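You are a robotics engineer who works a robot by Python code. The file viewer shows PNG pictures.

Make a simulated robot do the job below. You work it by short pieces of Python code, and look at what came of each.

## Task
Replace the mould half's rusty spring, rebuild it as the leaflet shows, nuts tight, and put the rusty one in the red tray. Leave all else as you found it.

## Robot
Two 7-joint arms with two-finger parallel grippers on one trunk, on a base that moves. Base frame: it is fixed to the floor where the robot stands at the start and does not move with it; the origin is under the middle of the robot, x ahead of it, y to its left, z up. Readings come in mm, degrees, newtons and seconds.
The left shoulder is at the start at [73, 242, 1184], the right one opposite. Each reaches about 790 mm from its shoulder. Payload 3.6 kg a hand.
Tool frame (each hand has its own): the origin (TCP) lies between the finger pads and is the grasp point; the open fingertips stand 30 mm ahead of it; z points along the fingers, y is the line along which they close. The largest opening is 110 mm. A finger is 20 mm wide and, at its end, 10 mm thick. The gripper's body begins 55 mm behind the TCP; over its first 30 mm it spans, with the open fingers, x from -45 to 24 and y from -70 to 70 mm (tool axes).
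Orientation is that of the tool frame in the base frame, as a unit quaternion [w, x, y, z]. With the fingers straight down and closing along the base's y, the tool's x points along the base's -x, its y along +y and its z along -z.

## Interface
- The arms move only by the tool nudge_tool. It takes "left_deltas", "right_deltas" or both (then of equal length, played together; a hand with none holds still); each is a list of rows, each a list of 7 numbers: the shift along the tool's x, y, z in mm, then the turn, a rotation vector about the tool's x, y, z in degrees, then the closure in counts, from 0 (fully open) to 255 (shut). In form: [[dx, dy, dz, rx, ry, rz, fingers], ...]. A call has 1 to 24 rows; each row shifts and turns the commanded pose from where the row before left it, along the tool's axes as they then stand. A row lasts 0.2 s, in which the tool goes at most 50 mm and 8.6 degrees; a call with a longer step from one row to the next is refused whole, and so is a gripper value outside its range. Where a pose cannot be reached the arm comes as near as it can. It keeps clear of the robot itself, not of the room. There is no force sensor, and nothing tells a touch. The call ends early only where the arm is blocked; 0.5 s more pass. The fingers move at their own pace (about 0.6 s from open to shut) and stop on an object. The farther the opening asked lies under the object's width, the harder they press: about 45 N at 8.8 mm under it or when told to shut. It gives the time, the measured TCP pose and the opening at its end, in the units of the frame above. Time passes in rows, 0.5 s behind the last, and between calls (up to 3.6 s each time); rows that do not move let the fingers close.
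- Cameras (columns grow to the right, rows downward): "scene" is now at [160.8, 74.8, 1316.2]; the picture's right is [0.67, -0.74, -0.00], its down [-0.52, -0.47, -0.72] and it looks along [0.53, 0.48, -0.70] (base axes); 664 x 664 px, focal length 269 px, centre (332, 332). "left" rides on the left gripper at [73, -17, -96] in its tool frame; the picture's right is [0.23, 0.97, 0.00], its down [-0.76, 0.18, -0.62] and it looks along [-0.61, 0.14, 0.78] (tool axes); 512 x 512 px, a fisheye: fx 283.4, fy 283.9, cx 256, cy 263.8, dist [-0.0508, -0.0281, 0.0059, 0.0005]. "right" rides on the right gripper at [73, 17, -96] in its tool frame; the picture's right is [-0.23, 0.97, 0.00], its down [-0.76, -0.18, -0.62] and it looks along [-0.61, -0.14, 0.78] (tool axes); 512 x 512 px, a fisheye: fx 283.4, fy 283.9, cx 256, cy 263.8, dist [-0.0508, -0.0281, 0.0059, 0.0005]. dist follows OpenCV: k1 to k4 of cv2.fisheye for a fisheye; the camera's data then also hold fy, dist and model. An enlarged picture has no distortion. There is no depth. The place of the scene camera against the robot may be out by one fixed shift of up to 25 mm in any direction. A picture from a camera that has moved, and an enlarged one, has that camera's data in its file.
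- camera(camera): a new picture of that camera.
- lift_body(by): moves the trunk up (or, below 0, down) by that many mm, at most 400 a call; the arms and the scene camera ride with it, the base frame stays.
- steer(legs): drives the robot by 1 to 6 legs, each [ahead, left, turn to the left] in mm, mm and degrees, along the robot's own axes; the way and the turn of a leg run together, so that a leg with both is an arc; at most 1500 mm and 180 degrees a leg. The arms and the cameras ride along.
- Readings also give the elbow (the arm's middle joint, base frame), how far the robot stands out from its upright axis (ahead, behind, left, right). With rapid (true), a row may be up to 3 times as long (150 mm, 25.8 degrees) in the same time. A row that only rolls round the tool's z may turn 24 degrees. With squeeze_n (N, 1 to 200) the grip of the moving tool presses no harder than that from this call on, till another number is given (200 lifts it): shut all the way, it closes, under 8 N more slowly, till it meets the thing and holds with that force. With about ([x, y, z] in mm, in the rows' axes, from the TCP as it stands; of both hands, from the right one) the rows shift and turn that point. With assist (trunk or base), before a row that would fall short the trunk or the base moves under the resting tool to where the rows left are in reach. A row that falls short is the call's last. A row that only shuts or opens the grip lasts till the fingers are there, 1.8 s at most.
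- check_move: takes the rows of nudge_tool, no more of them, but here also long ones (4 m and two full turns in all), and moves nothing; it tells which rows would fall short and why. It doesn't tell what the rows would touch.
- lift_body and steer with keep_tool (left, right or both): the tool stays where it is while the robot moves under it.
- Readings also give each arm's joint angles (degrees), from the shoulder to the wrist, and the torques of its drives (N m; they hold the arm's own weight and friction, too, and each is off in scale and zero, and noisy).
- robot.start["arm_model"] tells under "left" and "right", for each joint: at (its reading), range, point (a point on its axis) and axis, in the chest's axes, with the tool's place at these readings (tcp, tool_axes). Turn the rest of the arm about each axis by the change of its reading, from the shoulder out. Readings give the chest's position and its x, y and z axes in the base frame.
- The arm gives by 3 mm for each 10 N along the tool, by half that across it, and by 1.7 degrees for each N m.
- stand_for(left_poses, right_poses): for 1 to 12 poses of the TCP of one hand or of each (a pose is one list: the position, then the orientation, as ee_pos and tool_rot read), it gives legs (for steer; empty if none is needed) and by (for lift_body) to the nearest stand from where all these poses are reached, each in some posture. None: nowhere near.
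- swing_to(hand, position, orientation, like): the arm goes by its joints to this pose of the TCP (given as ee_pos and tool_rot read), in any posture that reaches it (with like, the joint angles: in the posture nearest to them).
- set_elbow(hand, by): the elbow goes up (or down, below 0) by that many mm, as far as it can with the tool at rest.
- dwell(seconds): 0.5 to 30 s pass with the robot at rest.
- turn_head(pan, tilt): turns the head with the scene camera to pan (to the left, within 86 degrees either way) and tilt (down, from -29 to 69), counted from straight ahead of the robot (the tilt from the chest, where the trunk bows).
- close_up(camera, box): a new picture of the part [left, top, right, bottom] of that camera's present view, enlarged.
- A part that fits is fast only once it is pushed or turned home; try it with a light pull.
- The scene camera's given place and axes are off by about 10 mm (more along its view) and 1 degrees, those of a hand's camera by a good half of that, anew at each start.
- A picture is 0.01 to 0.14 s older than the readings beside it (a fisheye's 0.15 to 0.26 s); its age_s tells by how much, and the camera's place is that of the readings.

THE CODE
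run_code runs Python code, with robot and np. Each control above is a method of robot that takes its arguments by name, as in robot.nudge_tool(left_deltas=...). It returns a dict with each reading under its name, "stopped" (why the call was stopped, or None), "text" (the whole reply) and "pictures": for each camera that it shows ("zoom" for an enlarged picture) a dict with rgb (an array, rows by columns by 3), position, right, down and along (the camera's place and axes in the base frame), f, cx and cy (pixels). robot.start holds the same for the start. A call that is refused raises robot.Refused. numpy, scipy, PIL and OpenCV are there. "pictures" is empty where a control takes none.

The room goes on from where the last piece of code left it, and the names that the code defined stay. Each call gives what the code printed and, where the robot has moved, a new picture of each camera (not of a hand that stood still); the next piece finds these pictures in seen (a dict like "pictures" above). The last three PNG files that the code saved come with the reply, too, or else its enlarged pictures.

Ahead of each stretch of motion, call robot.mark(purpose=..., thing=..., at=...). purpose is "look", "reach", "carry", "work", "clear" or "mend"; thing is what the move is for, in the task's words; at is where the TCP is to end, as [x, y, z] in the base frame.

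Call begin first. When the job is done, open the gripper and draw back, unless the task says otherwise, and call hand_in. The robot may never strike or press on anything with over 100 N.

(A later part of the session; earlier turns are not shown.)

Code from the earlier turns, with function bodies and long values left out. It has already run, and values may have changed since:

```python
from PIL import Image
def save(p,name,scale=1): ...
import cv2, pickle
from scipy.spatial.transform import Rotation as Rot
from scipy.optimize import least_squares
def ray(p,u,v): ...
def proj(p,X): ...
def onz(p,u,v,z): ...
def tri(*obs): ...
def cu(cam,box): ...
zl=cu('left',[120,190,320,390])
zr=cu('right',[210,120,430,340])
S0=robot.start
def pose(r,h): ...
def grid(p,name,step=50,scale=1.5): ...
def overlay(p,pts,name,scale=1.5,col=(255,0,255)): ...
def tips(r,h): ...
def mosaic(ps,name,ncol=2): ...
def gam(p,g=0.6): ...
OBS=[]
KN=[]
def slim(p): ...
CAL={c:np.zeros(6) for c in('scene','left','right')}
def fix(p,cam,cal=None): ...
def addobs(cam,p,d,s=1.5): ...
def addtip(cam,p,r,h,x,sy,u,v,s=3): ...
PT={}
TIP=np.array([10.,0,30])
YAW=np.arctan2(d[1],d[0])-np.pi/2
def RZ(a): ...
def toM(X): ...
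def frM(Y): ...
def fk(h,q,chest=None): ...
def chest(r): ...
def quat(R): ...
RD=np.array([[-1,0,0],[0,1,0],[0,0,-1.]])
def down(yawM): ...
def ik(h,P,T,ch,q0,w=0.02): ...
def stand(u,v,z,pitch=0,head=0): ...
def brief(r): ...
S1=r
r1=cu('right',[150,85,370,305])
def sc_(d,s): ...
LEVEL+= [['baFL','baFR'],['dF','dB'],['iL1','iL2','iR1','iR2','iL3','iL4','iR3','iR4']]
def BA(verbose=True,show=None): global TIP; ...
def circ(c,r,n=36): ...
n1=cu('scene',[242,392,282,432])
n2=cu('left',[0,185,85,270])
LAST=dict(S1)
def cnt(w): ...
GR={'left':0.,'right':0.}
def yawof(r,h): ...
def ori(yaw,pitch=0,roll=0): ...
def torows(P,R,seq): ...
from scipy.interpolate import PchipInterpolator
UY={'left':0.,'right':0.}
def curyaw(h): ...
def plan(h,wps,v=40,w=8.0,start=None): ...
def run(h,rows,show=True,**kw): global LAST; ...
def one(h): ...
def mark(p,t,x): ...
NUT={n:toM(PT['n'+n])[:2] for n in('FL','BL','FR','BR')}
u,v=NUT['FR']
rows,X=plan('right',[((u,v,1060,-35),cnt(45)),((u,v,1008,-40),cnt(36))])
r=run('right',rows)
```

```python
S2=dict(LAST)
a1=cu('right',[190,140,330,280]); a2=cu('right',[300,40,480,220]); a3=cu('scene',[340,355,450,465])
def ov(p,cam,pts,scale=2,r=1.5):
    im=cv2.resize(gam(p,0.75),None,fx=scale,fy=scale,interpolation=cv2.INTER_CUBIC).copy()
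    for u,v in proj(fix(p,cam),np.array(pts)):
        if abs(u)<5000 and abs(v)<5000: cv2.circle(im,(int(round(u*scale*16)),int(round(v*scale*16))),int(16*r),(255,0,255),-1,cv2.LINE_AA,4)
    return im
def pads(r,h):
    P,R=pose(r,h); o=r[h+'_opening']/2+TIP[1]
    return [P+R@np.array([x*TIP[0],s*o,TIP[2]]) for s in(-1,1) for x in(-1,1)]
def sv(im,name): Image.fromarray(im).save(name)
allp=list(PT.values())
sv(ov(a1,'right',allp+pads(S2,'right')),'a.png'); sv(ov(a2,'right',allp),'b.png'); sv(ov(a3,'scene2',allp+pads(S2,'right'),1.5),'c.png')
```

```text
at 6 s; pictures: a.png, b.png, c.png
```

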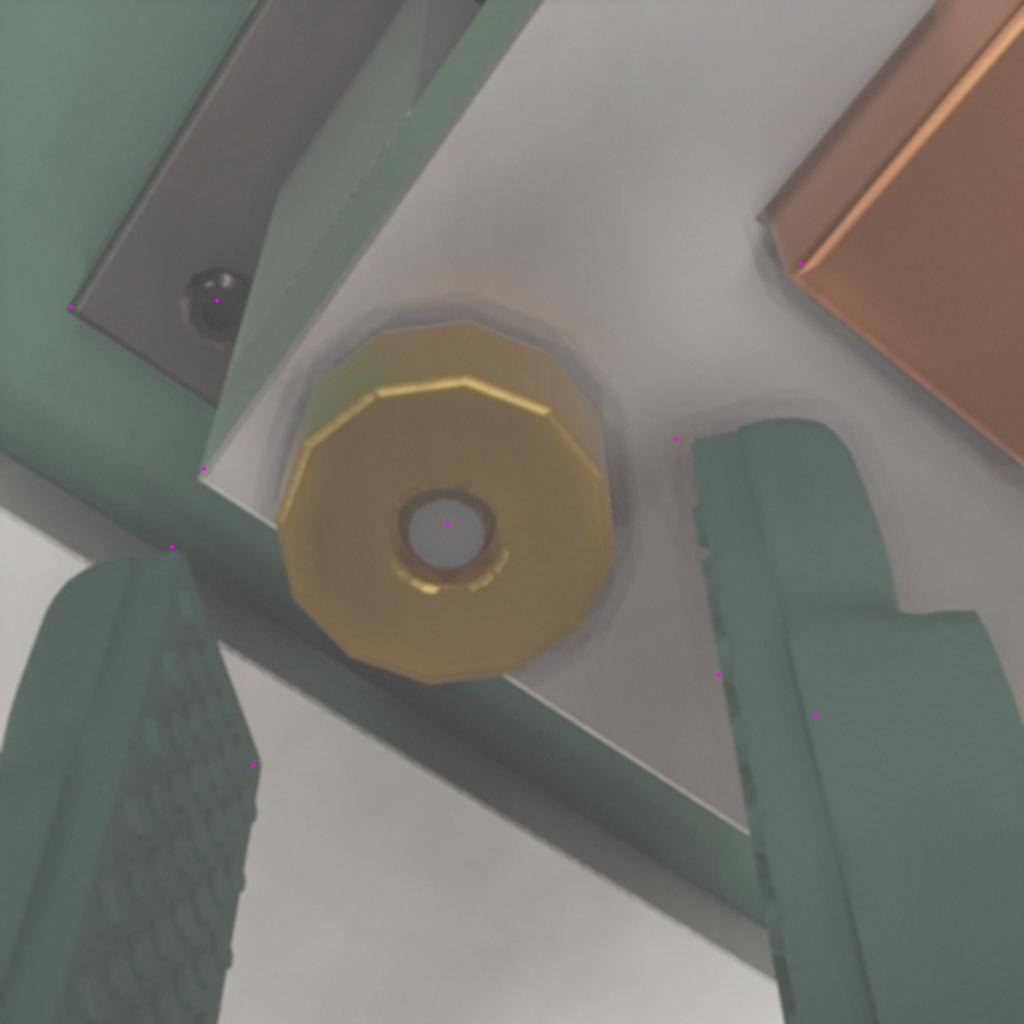

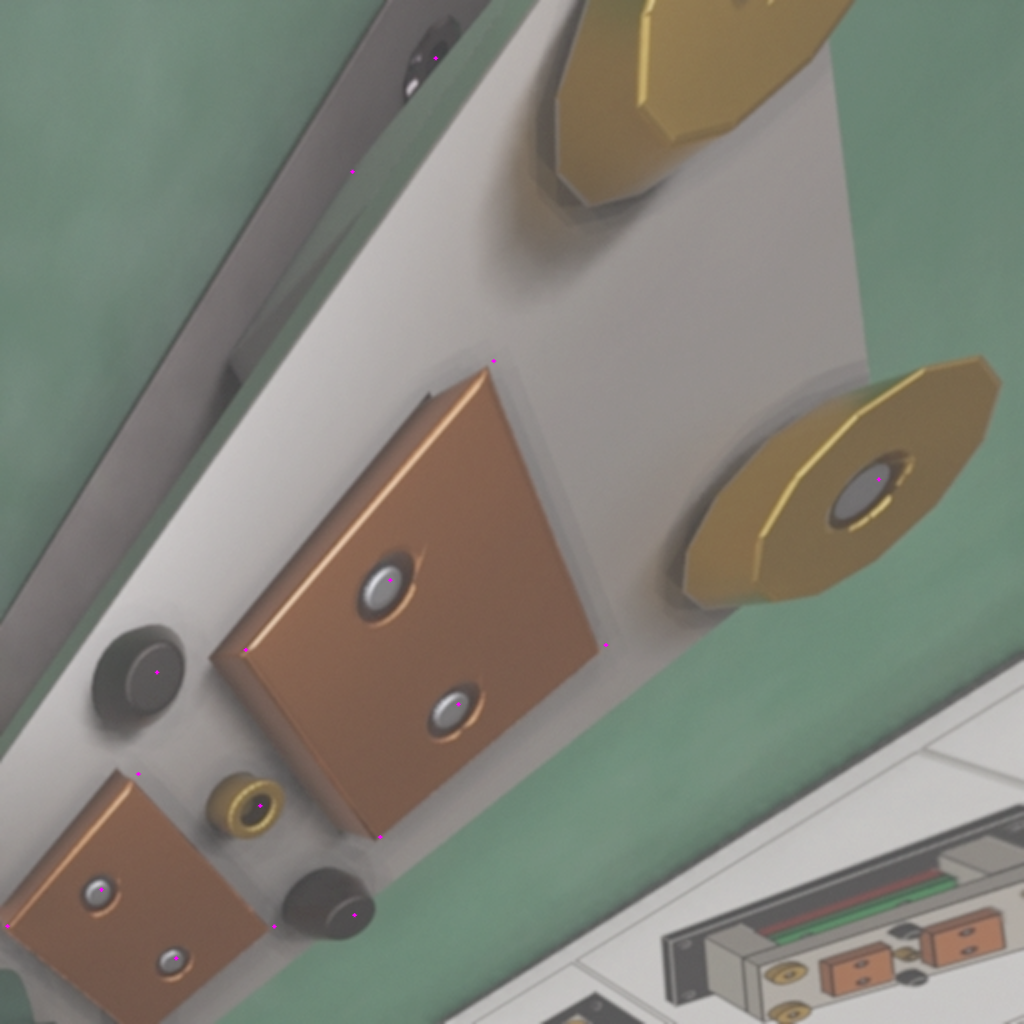

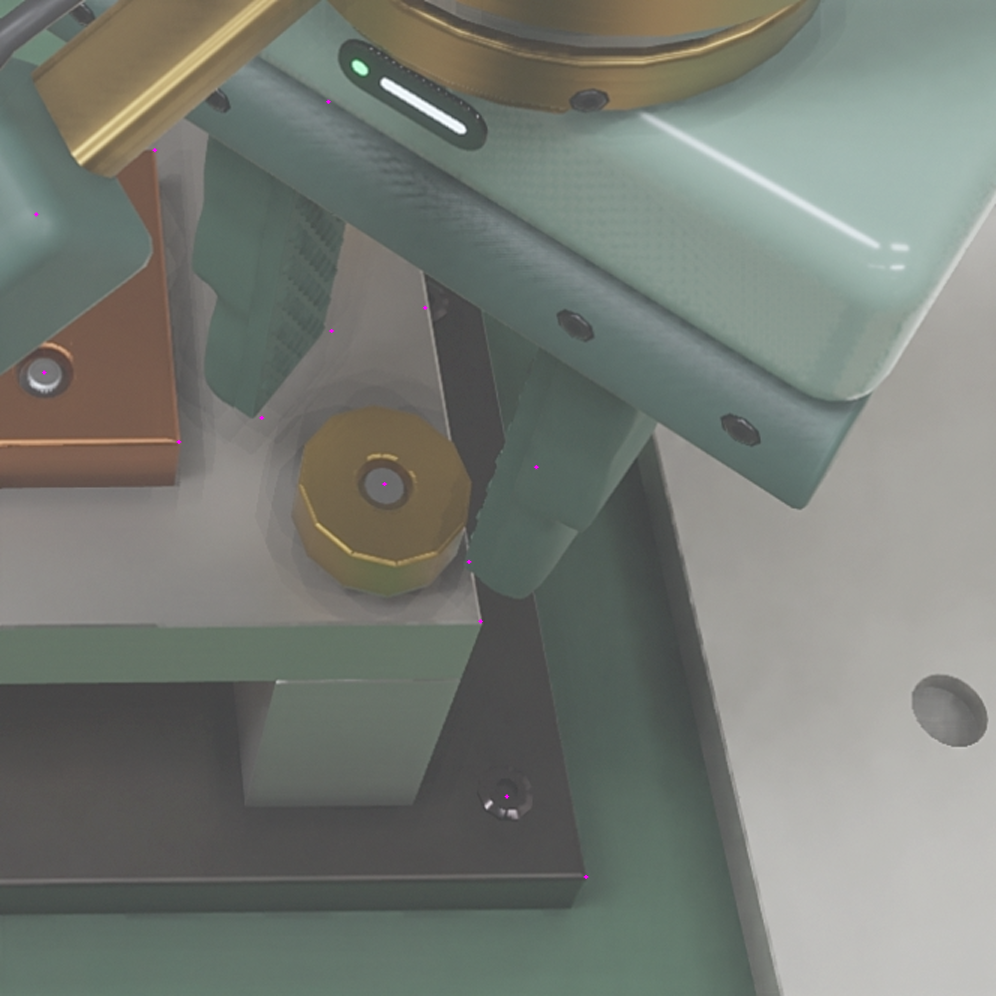

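```python
addobs('right',a1,sc_({'nFR':(447,534),'sFR':(218,304),'baFR':(70,311),'plFR':(198,480),'iR2':(797,276)},2),2.0)
addobs('right',a2,sc_({'nBL':(864,490),'pLf':(382,588),'pLb':(450,711),'pRf':(97,893),'pRb':(173,962),'bush':(254,807),'dF':(152,678),'dB':(350,917),'iL1':(488,368),'iL3':(600,651),'iL4':(376,841)},2),2.0)
addtip('right',a1,S2,'right',1,-1,183/2,550/2,1.5);addtip('right',a1,S2,'right',-1,-1,262/2,767/2,1.5);addtip('right',a1,S2,'right',1,1,692/2,437/2,1.5)
addtip('scene2',a3,S2,'right',1,1,253/1.5,419/1.5,2)
addobs('scene2',a3,sc_({'nFR':(384,487),'pRf':(44,375),'plFR':(481,622),'sFR':(507,796),'baFR':(587,877)},1.5),2)
BA(show=['nFL','nBL','nBR','nFR','plFL','plFR','wFL','spring'])
def intool(X,r,h):
    P,R=pose(r,h); return R.T@(X-P)
print(intool(onz(fix(a1,'right'),447/2,534/2,PT['nFR'][2]),S2,'right'), intool(PT['nFR'],S2,'right'))
```

```text
scene [  2.64 -22.93   2.64   0.31   0.04   0.75] [0.87 1.08 0.87 0.1  0.11 0.06]
left [ 3.48 -3.42  1.18  0.31  0.05  0.58] [0.26 0.66 0.92 0.08 0.06 0.04]
right [ 2.61  2.69  6.19 -0.08 -0.29 -0.06] [0.27 0.63 0.89 0.07 0.08 0.07]
scene2 [ -3.03 -20.59  -0.83   0.41  -0.04   0.8 ] [0.58 0.81 0.94 0.09 0.1  0.05]
tip [ 9.84  0.75 29.78] rms 0.6102476411093454
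nFL [-36.06  85.36 968.12] [0.37 0.3  1.11]
nBL [ 36.13  85.26 968.02] [0.46 0.39 1.12]
nBR [ 35.72 -86.71 968.07] [0.75 0.5  1.15]
nFR [-36.57 -86.72 968.1 ] [0.39 0.25 1.14]
plFL [-51.61 100.33 952.72] [0.38 0.31 1.13]
plFR [ -52.14 -101.75  952.68] [0.38 0.28 1.15]
wFL [-125.48 -170.15  873.66] [0.5  0.42 1.3 ]
spring [ -67.91 -358.89  902.91] [0.98 0.87 1.72]
big right (1, -1, 55.05) [3.7  1.25]
big right (-1, -1, 55.05) [3.06 1.27]
[ 1.64 -0.83 39.7 ] [ 1.78 -0.95 39.7 ]
at 6 s; pictures: none, as the robot has not moved
```

```python
def phase(p,cam,c,verts):
    a=[np.degrees(np.arctan2(*(toM(onz(fix(p,cam),u,v,c[2]))-toM(c))[1::-1])) for u,v in verts]
    rr=[np.linalg.norm(onz(fix(p,cam),u,v,c[2])-c) for u,v in verts]
    return np.round(np.array(a)%30,1),np.round(rr,1)
print(phase(a1,'right',PT['nFR'],np.array([(467,380),(549,411),(615,555),(583,628),(430,684),(349,657),(279,520),(306,444)])/2))
NUT={n:toM(PT['n'+n])[:2] for n in('FL','BL','FR','BR')}
u,v=NUT['FR']; ZN=986.3
mark('reach','front right nut',(u,v,ZN))
rows,X=plan('right',[((u,v,ZN,-45),cnt(35))],v=15)
r=run('right',rows)
r=run('right',[[0,0,0,0,0,0,255]])
```

```text
(array([28.6, 28.6, 28.7, 29.3,  0.8,  1.2,  2.1,  1.5]), array([12.6, 12.8, 13.5, 14. , 13.9, 13.9, 13. , 12.8]))
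t=7.2 right M=[-36.73 -85.39 986.7 ] ypr=[-45.15   0.17  -0.28] open=36.0 q=[ 126.   20. -119.  120.  125.  -73.  156.] tq=[14.26  0.19  4.99 -2.23 -0.07  0.04  0.01]
t=7.8 right M=[-37.15 -85.67 986.6 ] ypr=[-45.04  -0.06   0.25] open=25.4 q=[ 126.   20. -119.  121.  124.  -73.  156.] tq=[13.33 -0.52  4.88 -1.86  0.16  0.33  0.06]
at 8 s; pictures: scene, right
```

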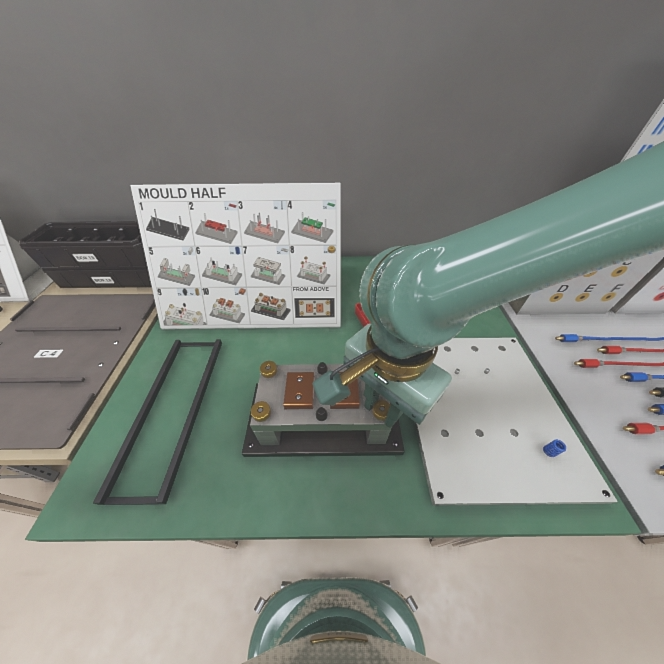

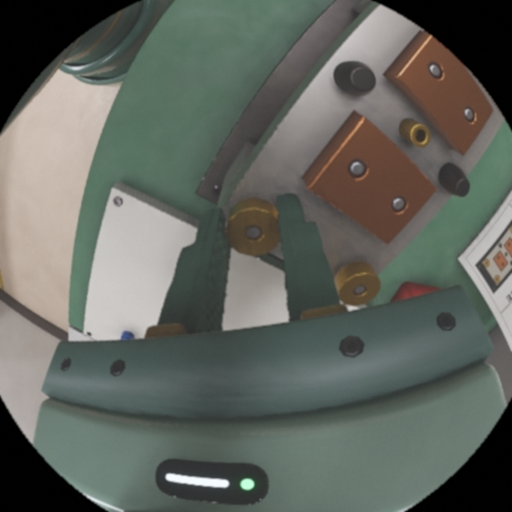

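```python
BOXR=[205,170,305,270]
a1=cu('right',BOXR)
P,R=pose(LAST,'right'); zt=P[2]-PT['nFR'][2]
sv(ov(a1,'right',pads(LAST,'right')+[P+R@np.array([0,0,zt]),PT['nFR']]),'a.png')
print(proj(fix(a1,'right'),[P+R@np.array([0,0,zt]),PT['nFR']])*2, zt)
```

```text
[[480.04 614.  ]
 [477.25 635.59]] 18.500017582965143
at 8 s; pictures: a.png
```

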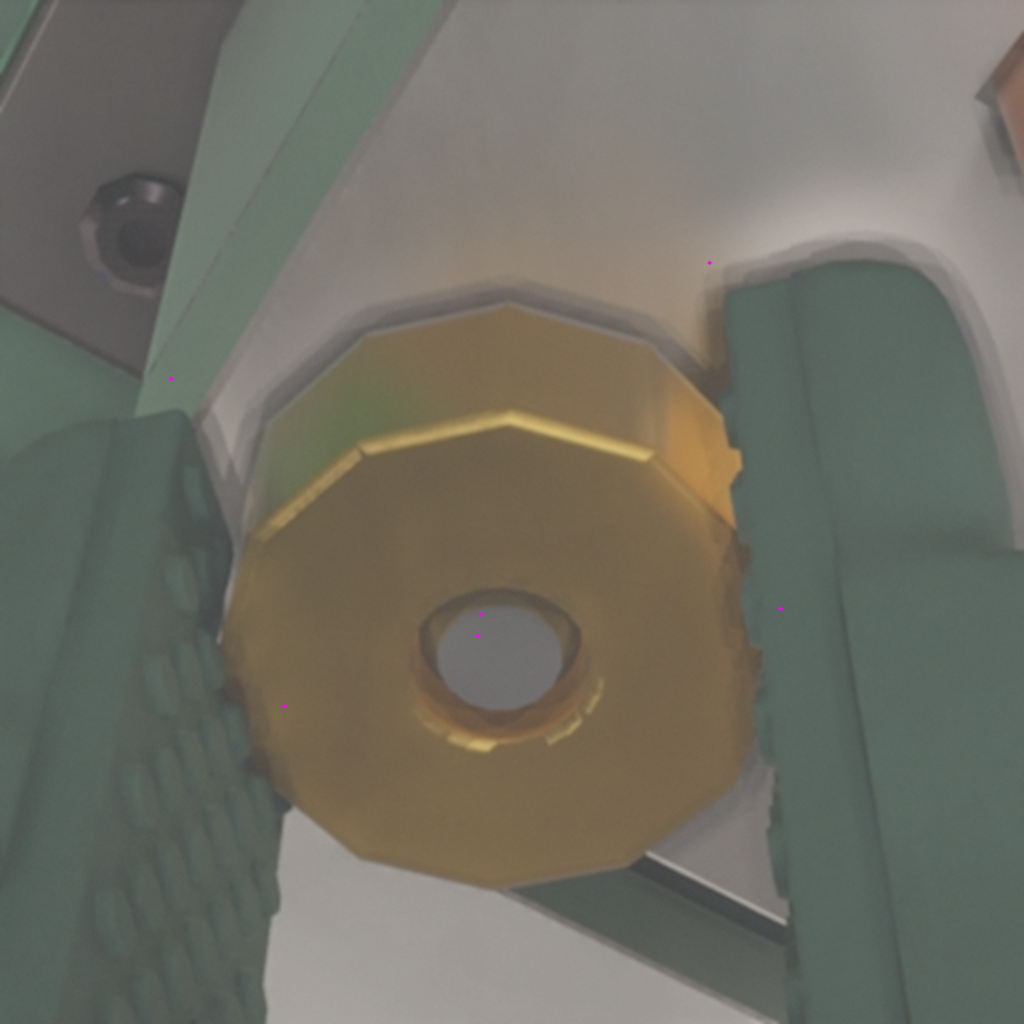

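```python
def camtool(p,r,h):
    P,R=pose(r,h); return R.T@(p['position']-P), R.T@np.stack([p['right'],p['down'],p['along']],1)
for r_ in (S0,S1,S2,LAST):
    a,b=camtool(r_['pictures']['right'],r_,'right') if 'right' in r_['pictures'] else (None,None)
    print(list(r_['pictures']),a,None if b is None else Rot.from_matrix(b).as_rotvec(degrees=True))
for p,r_ in((a1,LAST),(a2,S2),(r1,S1),(zr,S0),(seen['right'],LAST)):
    a,b=camtool(p,r_,'right');print(a,Rot.from_matrix(b).as_rotvec(degrees=True))
rr=robot.camera(camera='right'); print(rr['text']); print(rr.keys())
print(LAST['right_ee_pos'],LAST['right_tool_rot'])
```

```text
['scene', 'right', 'left'] [ 74.1  15.9 -96. ] [-27.42 -34.56  98.84]
[] None None
[] None None
[] None None
[ 72.42  17.06 -96.2 ] [-27.41 -34.66  98.63]
[ 73.57  17.11 -96.16] [-27.26 -34.62  98.68]
[ 71.94  16.39 -97.65] [-27.34 -34.43  98.77]
[ 74.1  15.9 -96. ] [-27.42 -34.56  98.84]
[ 72.42  17.06 -96.2 ] [-27.41 -34.66  98.63]
taken
dict_keys(['stopped', 'text', 'taken', 'pictures'])
[455.6, 302.4, 986.6] [0.001, 0.228, 0.974, 0.002]
at 8 s; pictures: none, as the robot has not moved
```

```python
from scipy.sparse import lil_matrix
MOUNT={'right':(np.array([73,17,-96.]),Rot.from_rotvec([-27.36,-34.57,98.73],degrees=True).as_matrix())}
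Mi=np.diag([1,-1,1.]); MOUNT['left']=(Mi@MOUNT['right'][0],Mi@MOUNT['right'][1]@np.diag([-1,1,1.]))
print(camtool(zl,S0,'left')[1]-MOUNT['left'][1])
def axes(p):
    R=np.stack([p['right'],p['down'],p['along']],1);U,_,Vt=np.linalg.svd(R);return U@Vt
def best(r,h,p):
    """tool pose averaged from TCP reading and camera reading"""
    P,R=pose(r,h); m,Rm=MOUNT[h]; R2=axes(p)@Rm.T
    Ra=Rot.from_matrix([R,R2]).mean().as_matrix()
    return (P+p['position']-Ra@m)/2,Ra
def handcam(p,h,P=np.zeros(3),R=np.eye(3),cal=None):
    m,Rm=MOUNT[h]; q=dict(p); q['position']=P+R@m; q['right'],q['down'],q['along']=(R@Rm).T
    return fix(q,h,cal)
S3=dict(LAST); a4=a1
STATES=[S0,S1,S2,S3]
SHOT={}
def shotof(cam,p):
    k=(cam,tuple(np.round(p['position'],1)))
    if k not in SHOT:
        if cam in MOUNT:
            r=min(STATES,key=lambda r:np.linalg.norm(pose(r,cam)[0]+pose(r,cam)[1]@MOUNT[cam][0]-p['position']))
            SHOT[k]=best(r,cam,p)+(np.zeros(6),)
        else: SHOT[k]=(np.array(p['position']),axes(p),np.zeros(6))
    return k
def shotpose(k,d=None):
    P,R,d0=SHOT[k]; d=d0 if d is None else d
    return P+d[:3],Rot.from_rotvec(d[3:],degrees=True).as_matrix()@R
def shotcam(cam,p,cal=None,d=None):
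    k=shotof(cam,p); P,R=shotpose(k,d)
    if cam in MOUNT: return handcam(p,cam,P,R,cal)
    q=dict(p);q['position']=P;q['right'],q['down'],q['along']=R.T
    return fix(q,cam,cal)
def BA(show=None):
    global TIP
    from collections import Counter
    cnt_=Counter(o[2] for o in OBS); names=[n for n in cnt_ if len({shotof(o[0],o[1]) for o in OBS if o[2]==n and o[0] in MOUNT}|{o[0] for o in OBS if o[2]==n and o[0] not in MOUNT})>1]
    ob=[o for o in OBS if o[2] in names]
    for n in names:
        if n not in PT: PT[n]=tri(*[(shotcam(o[0],o[1]),o[3],o[4]) for o in ob if o[2]==n])[0]
    for o in ob+KN: shotof(o[0],o[1])
    cams=list(CAL); shots=list(SHOT); k=6*len(cams); k2=k+3+6*len(shots)
    x0=np.concatenate([CAL[c] for c in cams]+[TIP]+[SHOT[s][2] for s in shots]+[PT[n] for n in names])
    def un(x): return {c:x[6*i:6*i+6] for i,c in enumerate(cams)},x[k:k+3],{s:x[k+3+6*i:k+9+6*i] for i,s in enumerate(shots)},{n:x[k2+3*i:k2+3+3*i] for i,n in enumerate(names)}
    groups={}
    for o in ob: groups.setdefault((shotof(o[0],o[1]),o[1]['f'],o[1]['cx'],o[1]['cy']),[]).append(o)
    ob=[o for g in groups.values() for o in g]
    G=[(g[0][0],g[0][1],[o[2] for o in g],np.array([o[3:5] for o in g]),np.array([[o[5]] for o in g]),kk[0]) for kk,g in groups.items()]
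    def f(x):
        cal,tp,sh,pt=un(x); r=[]
        for c,p,ns,uv,s,kk in G: r+=list(((proj(shotcam(c,p,cal,sh[kk]),np.array([pt[n] for n in ns]))-uv)/s).ravel())
        for c,p,P,R,(x_,sy,o),u,v,s in KN:
            X=np.array([x_*tp[0],sy*(o+tp[1]),tp[2]])
            if c in MOUNT: r+=list((proj(handcam(p,c,cal=cal),X)[0]-(u,v))/s)
            else: r+=list((proj(shotcam(c,p,cal,sh[shotof(c,p)]),P+R@X)[0]-(u,v))/5)
        for c in cams: r+=list(cal[c]/([20,20,20,1,1,1] if c.startswith('scene') else [4,4,4,.6,.6,.6]))
        for s in shots: r+=list(sh[s]/([.45]*3+[.08]*3 if s[0] in MOUNT else [.6]*3+[.1]*3))
        r+=list((cal['scene'][3:]-cal['scene2'][3:])/0.05)+list((tp-[10,0,30])/[.5,.5,.5])
        for g in LEVEL:
            z=np.array([pt[n][2] for n in g if n in pt])
            if len(z)>1: r+=list((z-z.mean())/0.2)
        return np.array(r)
    s=least_squares(f,x0,loss='soft_l1',f_scale=2,max_nfev=12)
    cal,tp,sh,pt=un(s.x); CAL.update(cal);PT.update(pt);TIP=tp
    for kk in shots: SHOT[kk]=SHOT[kk][:2]+(sh[kk],)
    cov=np.linalg.pinv(s.jac.T@s.jac); sd=np.sqrt(np.diag(cov)); sc,st,ss,sp=un(sd)
    for c in cams: print(c,CAL[c],sc[c])
    print('tip',tp,'rms',np.sqrt(np.mean(s.fun**2)))
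    for n in (show or names): print(n,toM(PT[n]),sp[n])
    for i,o in enumerate(ob+KN):
        if np.abs(s.fun[2*i:2*i+2]).max()>2.5: print('big',o[0],o[2] if isinstance(o[2],str) else o[4],s.fun[2*i:2*i+2])
addobs('right',a4,sc_({'nFR':(499,657),'sFR':(143,236)},2),2.0)
addtip('right',a4,S3,'right',1,-1,188/2,407/2,3);addtip('right',a4,S3,'right',1,1,723/2,291/2,3)
BA(show=['nFL','nBL','nBR','nFR','plFL','plFR','wFL','spring'])
P,R=shotpose(shotof('right',a4)); print(toM(P),R.T@(PT['nFR']-P))
```

```text
[[ 0. -0.  0.]
 [-0.  0. -0.]
 [ 0.  0.  0.]]
scene [  2.11 -23.11   2.84   0.29   0.11   0.67] [1.32 1.28 1.05 0.14 0.14 0.1 ]
left [ 2.65 -3.69  1.81  0.38 -0.04  0.48] [0.36 0.5  0.65 0.14 0.1  0.09]
right [ 2.05  1.48  6.68 -0.33 -0.27 -0.08] [0.31 0.45 0.67 0.13 0.12 0.09]
scene2 [ -3.84 -20.83   0.43   0.3    0.1    0.68] [0.88 0.88 0.98 0.13 0.14 0.1 ]
tip [ 9.79  0.66 29.91] rms 0.44933873200989
nFL [-36.32  84.69 967.77] [0.45 0.37 0.83]
nBL [ 35.62  84.65 967.71] [0.56 0.46 0.84]
nBR [ 35.51 -87.03 967.75] [0.8  0.55 0.85]
nFR [-36.56 -86.86 967.75] [0.45 0.32 0.84]
plFL [-51.81  99.58 952.37] [0.47 0.4  0.86]
plFR [ -52.04 -101.95  952.35] [0.49 0.37 0.88]
wFL [-125.35 -170.78  873.59] [0.6  0.58 1.2 ]
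spring [ -67.63 -359.4   903.05] [1.12 1.03 1.65]
[-37.34 -86.01 986.77] [-1.13 -0.12 19.02]
at 8 s; pictures: none, as the robot has not moved
```

```python
mark('work','front right nut',(u,v,ZN))
rows=[[0,0,-2.0*a/360,0,0,-a,255] for a in (8,12,22,24,24)]
try:
    r=run('right',rows,about=[-1.1,0,0])
except robot.Refused as e: print(e)
print(r['text'])
a1=cu('right',BOXR); a3=cu('scene',[350,375,420,445])
```

```text
t=9.3 right M=[-38.17 -88.7  986.4 ] ypr=[45.22 -0.1  -0.06] open=25.3 q=[ 112.   25. -105.  121.  123.  -90.   75.] tq=[13.29 -0.17  5.53 -1.7  -0.05  0.16 -0.04]
t: 9.3
left_ee_pos: [197.2, 709.4, 1133.9]
left_tool_rot: [0.0, -0.162, 0.987, 0.001]
left_opening: 109.9
left_joint angles: [34.8, 145.5, -25.1, 134.7, 157.9, -79.3, 31.9]
left_joint torques: [1.39, 5.2, 3.28, -3.34, 0.04, 0.09, 0.12]
left_elbow: [-71.9, 644.6, 1416.1]
right_ee_pos: [455.6, 299.2, 986.4]
right_tool_rot: [0.001, -0.529, 0.848, 0.0]
right_opening: 25.3
right_joint angles: [112.5, 25.1, -105.1, 120.7, 123.1, -90.3, 74.7]
right_joint torques: [13.29, -0.17, 5.53, -1.7, -0.05, 0.16, -0.04]
right_elbow: [534.1, 27.5, 1246.4]
right joints allow a turn about the tool's z of: [140.0, -290.0]
trunk travel left (down, up): [-300.0, 463.0]
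robot x, y, heading: [79.6, 241.7, 18.7]
stands out: [438.0, 323.0, 500.0, 413.0]
chest position: [130.9, 260.5, 1183.6]
chest axes: [[0.9369, 0.3156, -0.1502], [-0.3192, 0.9477, 0.0], [0.1423, 0.048, 0.9887]]
head pan, tilt: [0.1, 47.9]
at 9 s; pictures: scene, right, 047_zoom.png, 048_zoom.png
```

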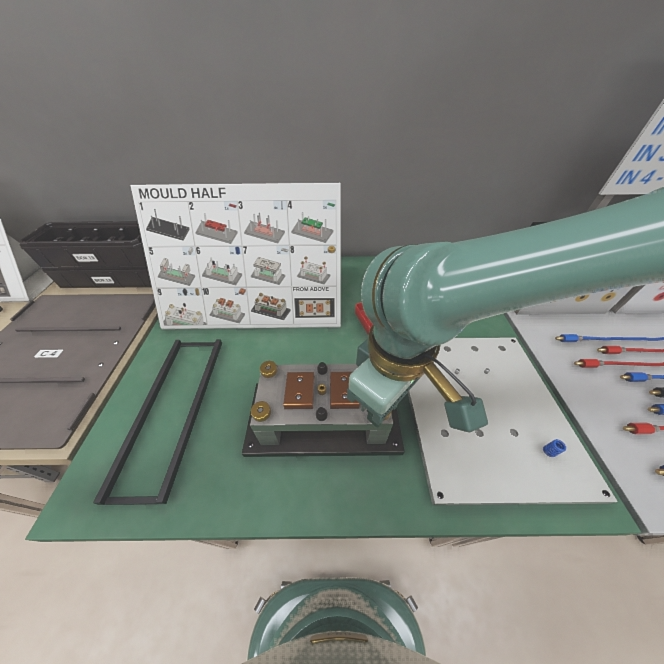

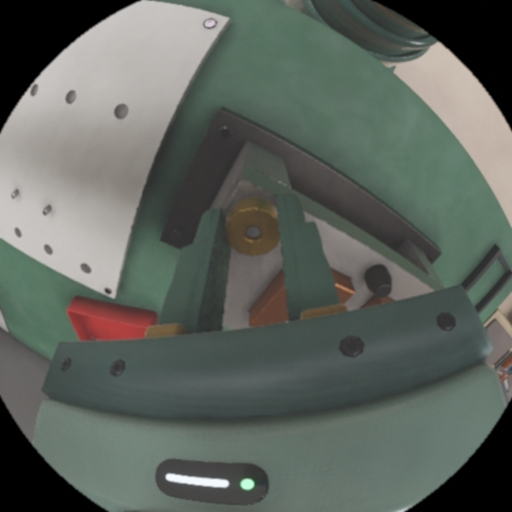

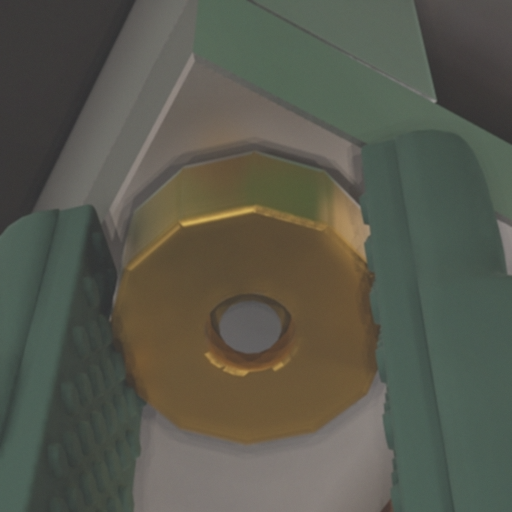

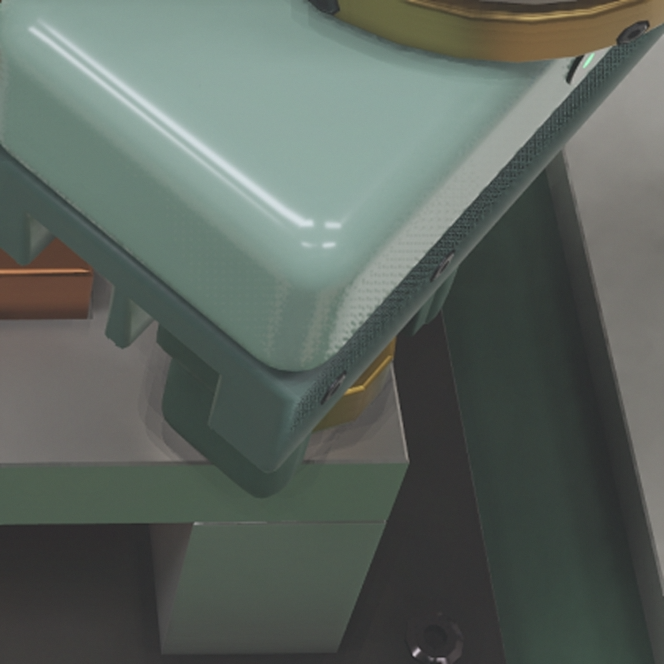

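```python
rows=[[0,0,-2.0*a/360,0,0,-a,255] for a in [24]*10]
r=run('right',rows,about=[-1.1,0,0]); print([l for l in r['text'].split('\n') if 'allow' in l])
a1=cu('right',BOXR); a3=cu('scene',[350,375,420,445])
```

```text
t=11.7 right M=[-35.85 -86.21 989.  ] ypr=[285.26  -0.05   0.15] open=25.3 q=[  77.   23.  -69.  120.  134. -143. -138.] tq=[13.82 -1.87  5.8   0.96  0.22  0.25  0.  ]
["right joints allow a turn about the tool's z of: [360.0, -50.0]"]
at 12 s; pictures: scene, right, 051_zoom.png, 052_zoom.png
```

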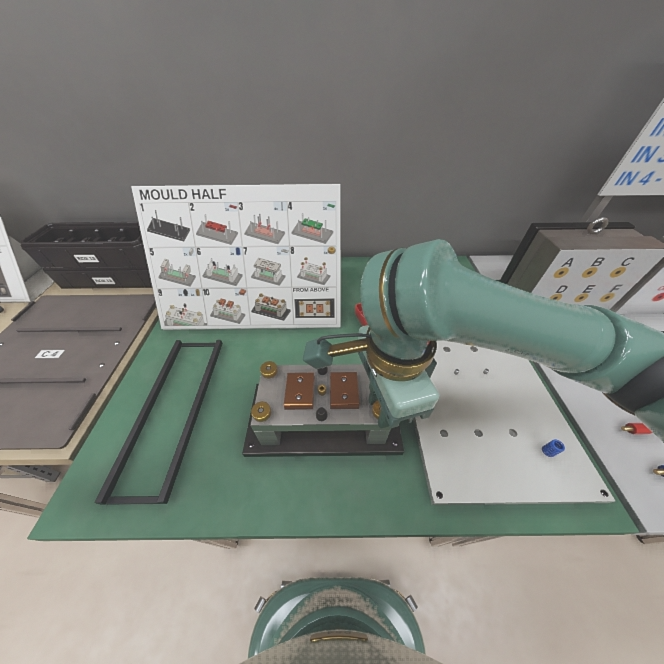

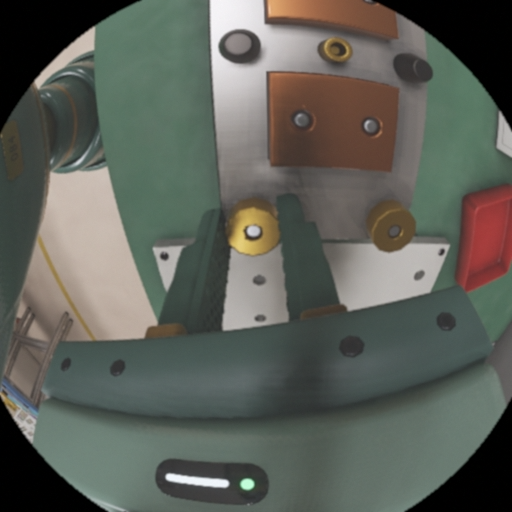

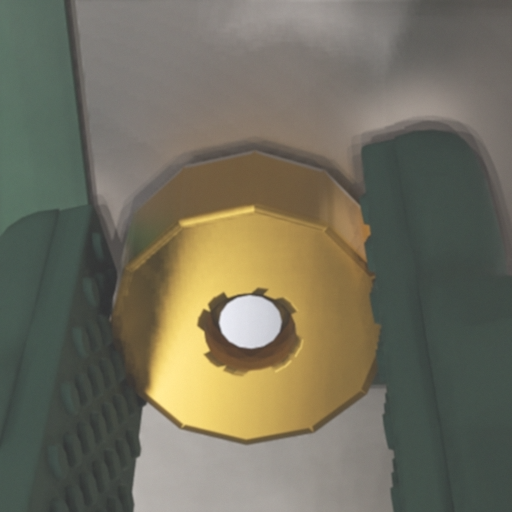

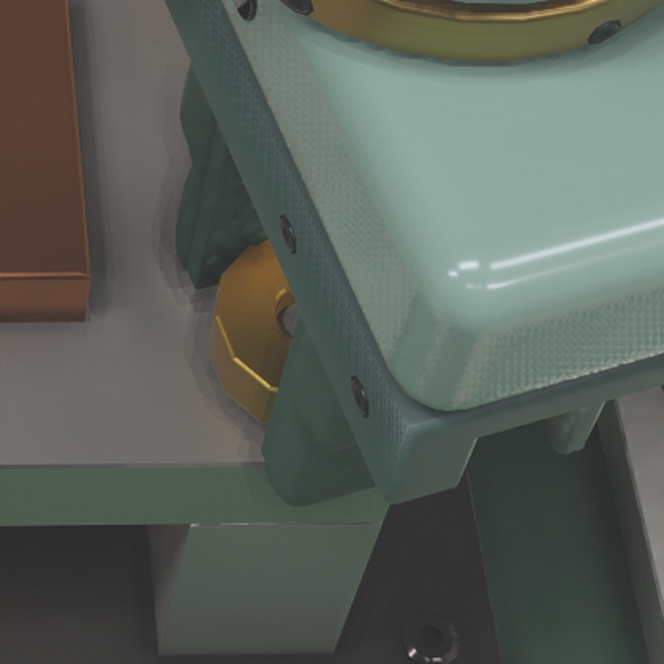

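```python
def studpx(p,guess=(250,322),rad=75):
    im=cv2.GaussianBlur(p['rgb'],(0,0),1.2).astype(float)
    sat=(im[...,0]-im[...,2])/(im.max(2)+5)
    yy,xx=np.mgrid[:im.shape[0],:im.shape[1]]
    m=((sat<0.17)&(np.hypot(xx-guess[0],yy-guess[1])<rad)&(im.max(2)>45)).astype(np.uint8)
    m=cv2.morphologyEx(m,cv2.MORPH_OPEN,np.ones((5,5),np.uint8))
    n,lab,st,ce=cv2.connectedComponentsWithStats(m)
    if n<2: return None
    i=1+np.argmax(st[1:,4]); return ce[i]+0.5,st[i,2:5]
def intool_px(p,h,u,v,z):
    o,d=ray(handcam(p,h),u,v); return o+d*(z-o[2])/d[2]
print(studpx(a4),studpx(a1),LAST['right_elbow'])
print([proj(handcam(a1,'right'),[-1.1,-0.1,z])[0] for z in(19,20,21,25)])
def split(a):
    n=int(np.ceil(abs(a)/24)); return [a/n]*n
OPENN=cnt(34)
rows=[[0,0,0,0,0,0,OPENN]]+[[0,0,0,0,0,a,OPENN] for a in split(330)]+[[0,0,0,0,0,0,255]]
rows[1][0]=-1.0
r=run('right',rows); b1=cu('right',BOXR); print(studpx(b1),LAST['right_elbow'])
rows=[[0,0,-2.8*a/330,0,0,-a,255] for a in split(330)]
r=run('right',rows); b2=cu('right',BOXR); print(studpx(b2),LAST['right_elbow'])
```

```text
(array([249.88, 328.76]), array([  63,   53, 2565], dtype=int32)) (array([250.26, 322.07]), array([  66,   55, 2824], dtype=int32)) [522.5, 37.6, 1085.4]
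[array([249.46, 328.79]), array([249.59, 323.14]), array([249.72, 317.56]), array([250.2 , 295.87])]
t=15.8 right M=[-36.11 -86.66 989.  ] ypr=[-45.18   0.06  -0.25] open=25.3 q=[ 127.   19. -121.  120.  125.  -70.  154.] tq=[13.81 -0.12  4.52 -2.3  -0.18 -0.02  0.05]
(array([249.8, 318.5]), array([  62,   53, 2554], dtype=int32)) [509.5, 52.8, 1319.5]
t=19.1 right M=[-35.76 -86.56 990.6 ] ypr=[285.1    0.11   0.2 ] open=25.3 q=[  79.   24.  -71.  120.  132. -139. -140.] tq=[15.75 -1.21  6.37  1.19  0.19  0.29  0.01]
(array([249.25, 312.91]), array([  65,   51, 2602], dtype=int32)) [521.6, 36.0, 1094.1]
at 19 s; pictures: scene, 055_zoom.png, 057_zoom.png
```

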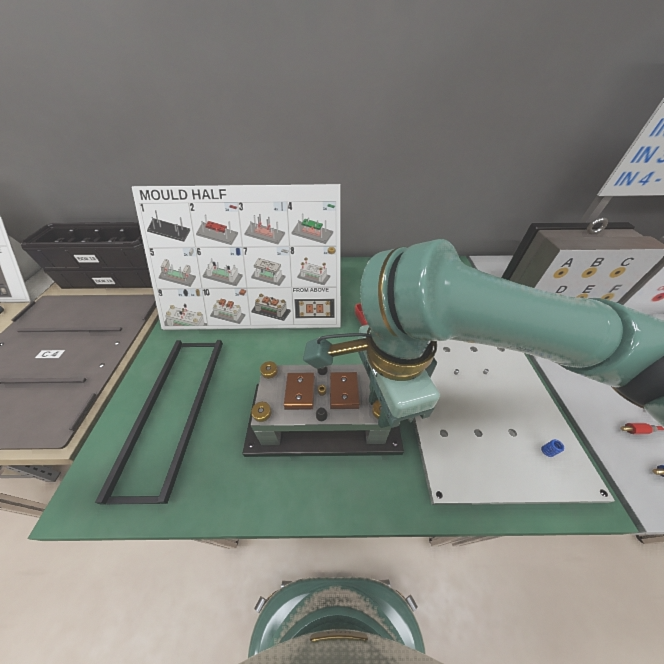

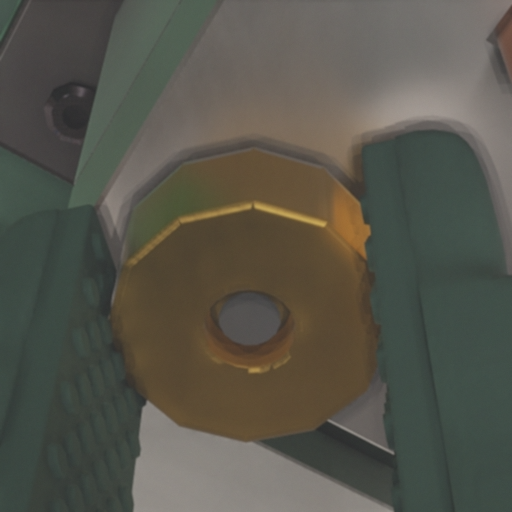

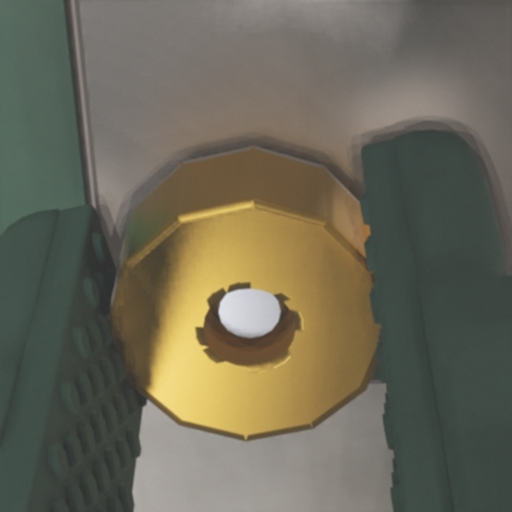

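```python
def zbest(p,h='right'): return toM(best(LAST,h,p)[0])
def studbot(p):
    s=studpx(p,guess=(250,315),rad=60)
    if s is None: return None
    im=cv2.GaussianBlur(p['rgb'],(0,0),1.0).astype(float); sat=(im[...,0]-im[...,2])/(im.max(2)+5)
    u,v=int(s[0][0]),int(s[0][1]); col=sat[:,u-6:u+7].mean(1)
    while col[v]<0.2 and v<400: v+=1
    return v-1+(0.2-col[v-1])/(col[v]-col[v-1])
print([studbot(p) for p in (a4,a1,b1,b2)])
def loosen_cycle(dz_back=1.5,lift=2.8,ang=330):
    rows=[[0,0,0,0,0,0,OPENN]]+[[0,0,dz_back*a/ang,0,0,a,OPENN] for a in split(ang)]+[[0,0,0,0,0,0,255]]
    run('right',rows,show=False); p1=cu('right',BOXR); z1=zbest(p1); o1=LAST['right_opening']
    rows=[[0,0,-lift*a/ang,0,0,-a,255] for a in split(ang)]
    r=run('right',rows,show=False); p2=cu('right',BOXR); z2=zbest(p2)
    s1_,s2_=studbot(p1),studbot(p2)
    print('t',LAST['t'],'start',z1,'end',z2,'stud',s1_,s2_,'open',o1,LAST['right_opening'],'yaw',curyaw('right'))
    return p1,p2,s1_,s2_,r
ims=[]
for k in range(2):
    p1,p2,s1_,s2_,r=loosen_cycle(); ims+=[p1,p2]
    if r['stopped'] or s1_ is None or s2_ is None or s1_-s2_>11: break
mosaic(ims,'a.png')
```

```text
[np.float64(354.6778182890647), np.float64(349.2332441277416), np.float64(344.4859898579004), np.float64(338.16680938883883)]
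t 26.5 start [-36.7  -86.79 990.2 ] end [-37.42 -86.24 991.16] stud 331.86475241691124 326.06268693116806 open 25.3 25.3 yaw [285.1    0.16   0.3 ]
t 33.9 start [-37.08 -86.87 990.81] end [-36.84 -86.2  991.67] stud 324.459807073955 317.75307129173706 open 25.4 25.3 yaw [285.1    0.01   0.26]
at 34 s; pictures: scene, a.png
```

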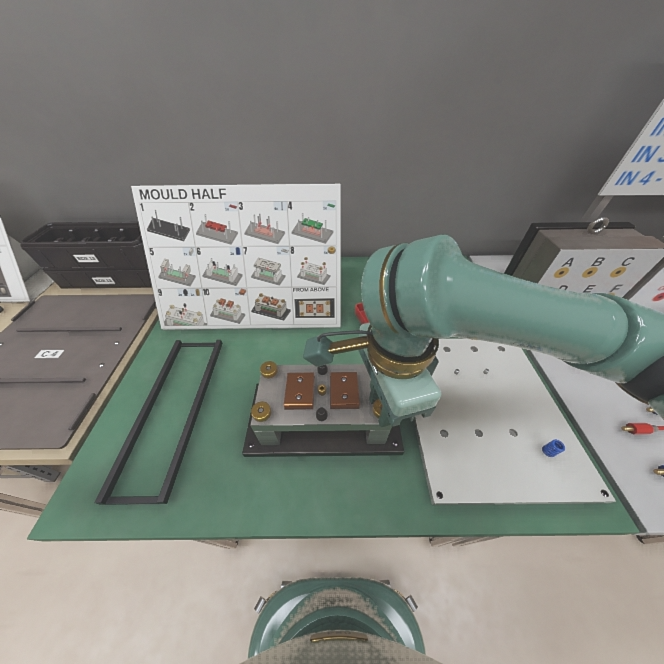

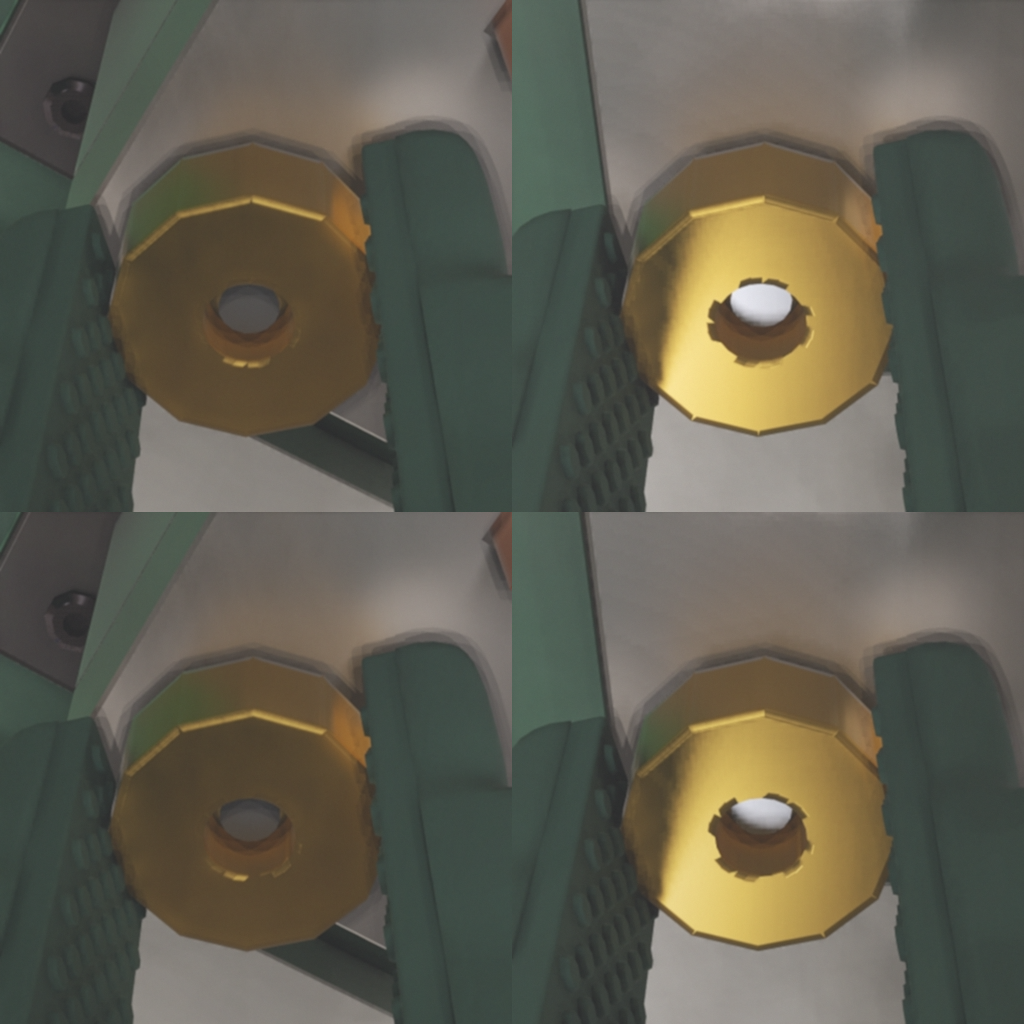

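```python
import time; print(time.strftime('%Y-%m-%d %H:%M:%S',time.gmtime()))
ims=[]
for k in range(3):
    p1,p2,s1_,s2_,r=loosen_cycle(dz_back=1.7); ims+=[p1,p2]
    if r['stopped'] or s1_ is None or s2_ is None or s1_-s2_>9.5: break
mosaic(ims,'a.png'); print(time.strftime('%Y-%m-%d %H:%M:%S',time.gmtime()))
```

```text
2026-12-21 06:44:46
t 41.4 start [-36.58 -86.49 992.33] end [-36.73 -87.06 995.67] stud 307.61803278688524 295.64298222479476 open 25.4 25.3 yaw [285.1    0.26   0.25]
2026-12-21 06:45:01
at 41 s; pictures: scene, right, a.png
```

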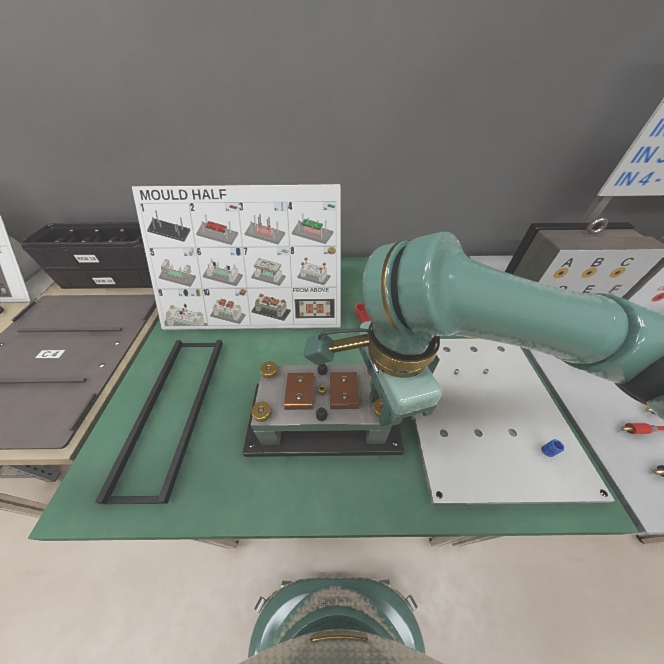

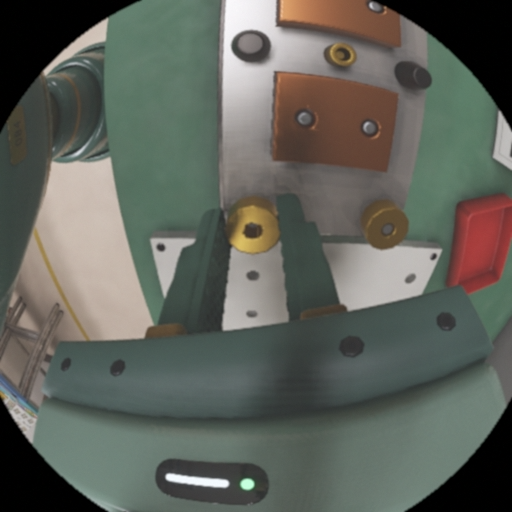

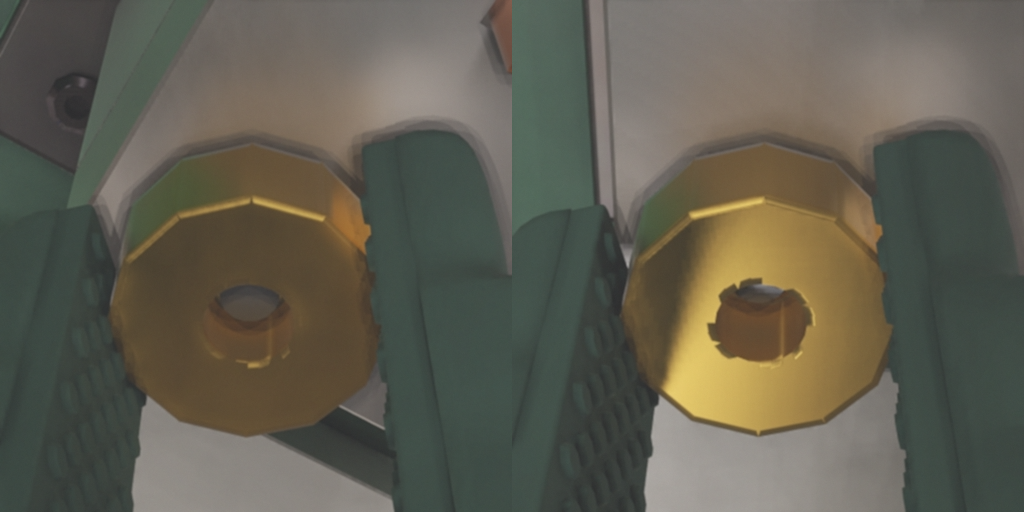

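```python
CMD={'right':np.array([-36.6,-86.8,995.3,285.1,0,0]),'left':None}
def go_rows(h,wps,v=40,w=22.,wt=7.5,start=None,g0=None):
    K=[np.concatenate([CMD[h] if start is None else start,[GR[h] if g0 is None else g0]])]
    for x,g in wps:
        x=list(x)+[0]*(6-len(x)); K.append(np.array(x+[K[-1][6] if g is None else g],float))
    K=np.array(K); d=np.diff(K,axis=0); tilt=np.abs(K[:,4:6]).max()>1e-6
    vs=np.broadcast_to(v,len(d))
    T=np.maximum(np.maximum(np.linalg.norm(d[:,:3],axis=1)/vs,np.linalg.norm(d[:,3:6],axis=1)/(wt if tilt else w)),0.6)
    T=np.concatenate([[0],np.cumsum(T)]); f=PchipInterpolator(T,K,axis=0)
    n=int(np.ceil(T[-1]))+(1 if T[-1]>1 else 0)
    while True:
        s=np.linspace(0,1,n+1)[1:]; a=min(0.5,1.0/n)
        s=np.where(s<a,s*s/(2*a),np.where(s>1-a,1-a-(1-s)**2/(2*a),s-a/2))/(1-a)
        X=f(s*T[-1]); rows=torows(frM(K[0,:3]),ori(*K[0,3:6]),[(frM(x[:3]),ori(*x[3:6]),float(np.clip(x[6],0,255))) for x in X])
        A=np.array(rows)
        if not tilt: A[:,3:5]=0
        if np.linalg.norm(A[:,:3],axis=1).max()<49.5 and np.linalg.norm(A[:,3:6],axis=1).max()<(8.5 if tilt else 23.9): break
        n+=1
    return A.tolist(),K[-1,:6],X
def go(h,wps,pre=(),post=(),show=True,check=False,**kw):
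    kk={k:kw.pop(k) for k in('v','w','wt') if k in kw}
    rows,end,X=go_rows(h,wps,g0=(pre[-1] if pre else None),**kk)
    rows=[[0]*6+[g] for g in pre]+rows+[[0]*6+[g] for g in post]
    if check: print(len(rows),robot.check_move(**{h+'_deltas':rows[:24]})['text']); return X
    r=run(h,rows,show=False,**kw); CMD[h]=end; UY[h]=end[3]
    if show: one(h)
    return r
mark('carry','front right nut',(-36.6,-86.8,1000))
r=go('right',[((-36.6,-86.8,1000.3,285.1),None)],v=5)
p=cu('right',BOXR); print(zbest(p)); q_=cu('scene',[350,375,420,445])
```

```text
t=42.0 right M=[-37.25 -86.59 999.7 ] ypr=[285.1    0.21   0.15] open=25.3 q=[  81.   24.  -71.  120.  134. -138. -140.] tq=[14.43 -1.34  5.46  0.03  0.02  0.15 -0.02]
[-36.92 -86.61 999.72]
at 42 s; pictures: scene, right, 074_zoom.png, 075_zoom.png
```

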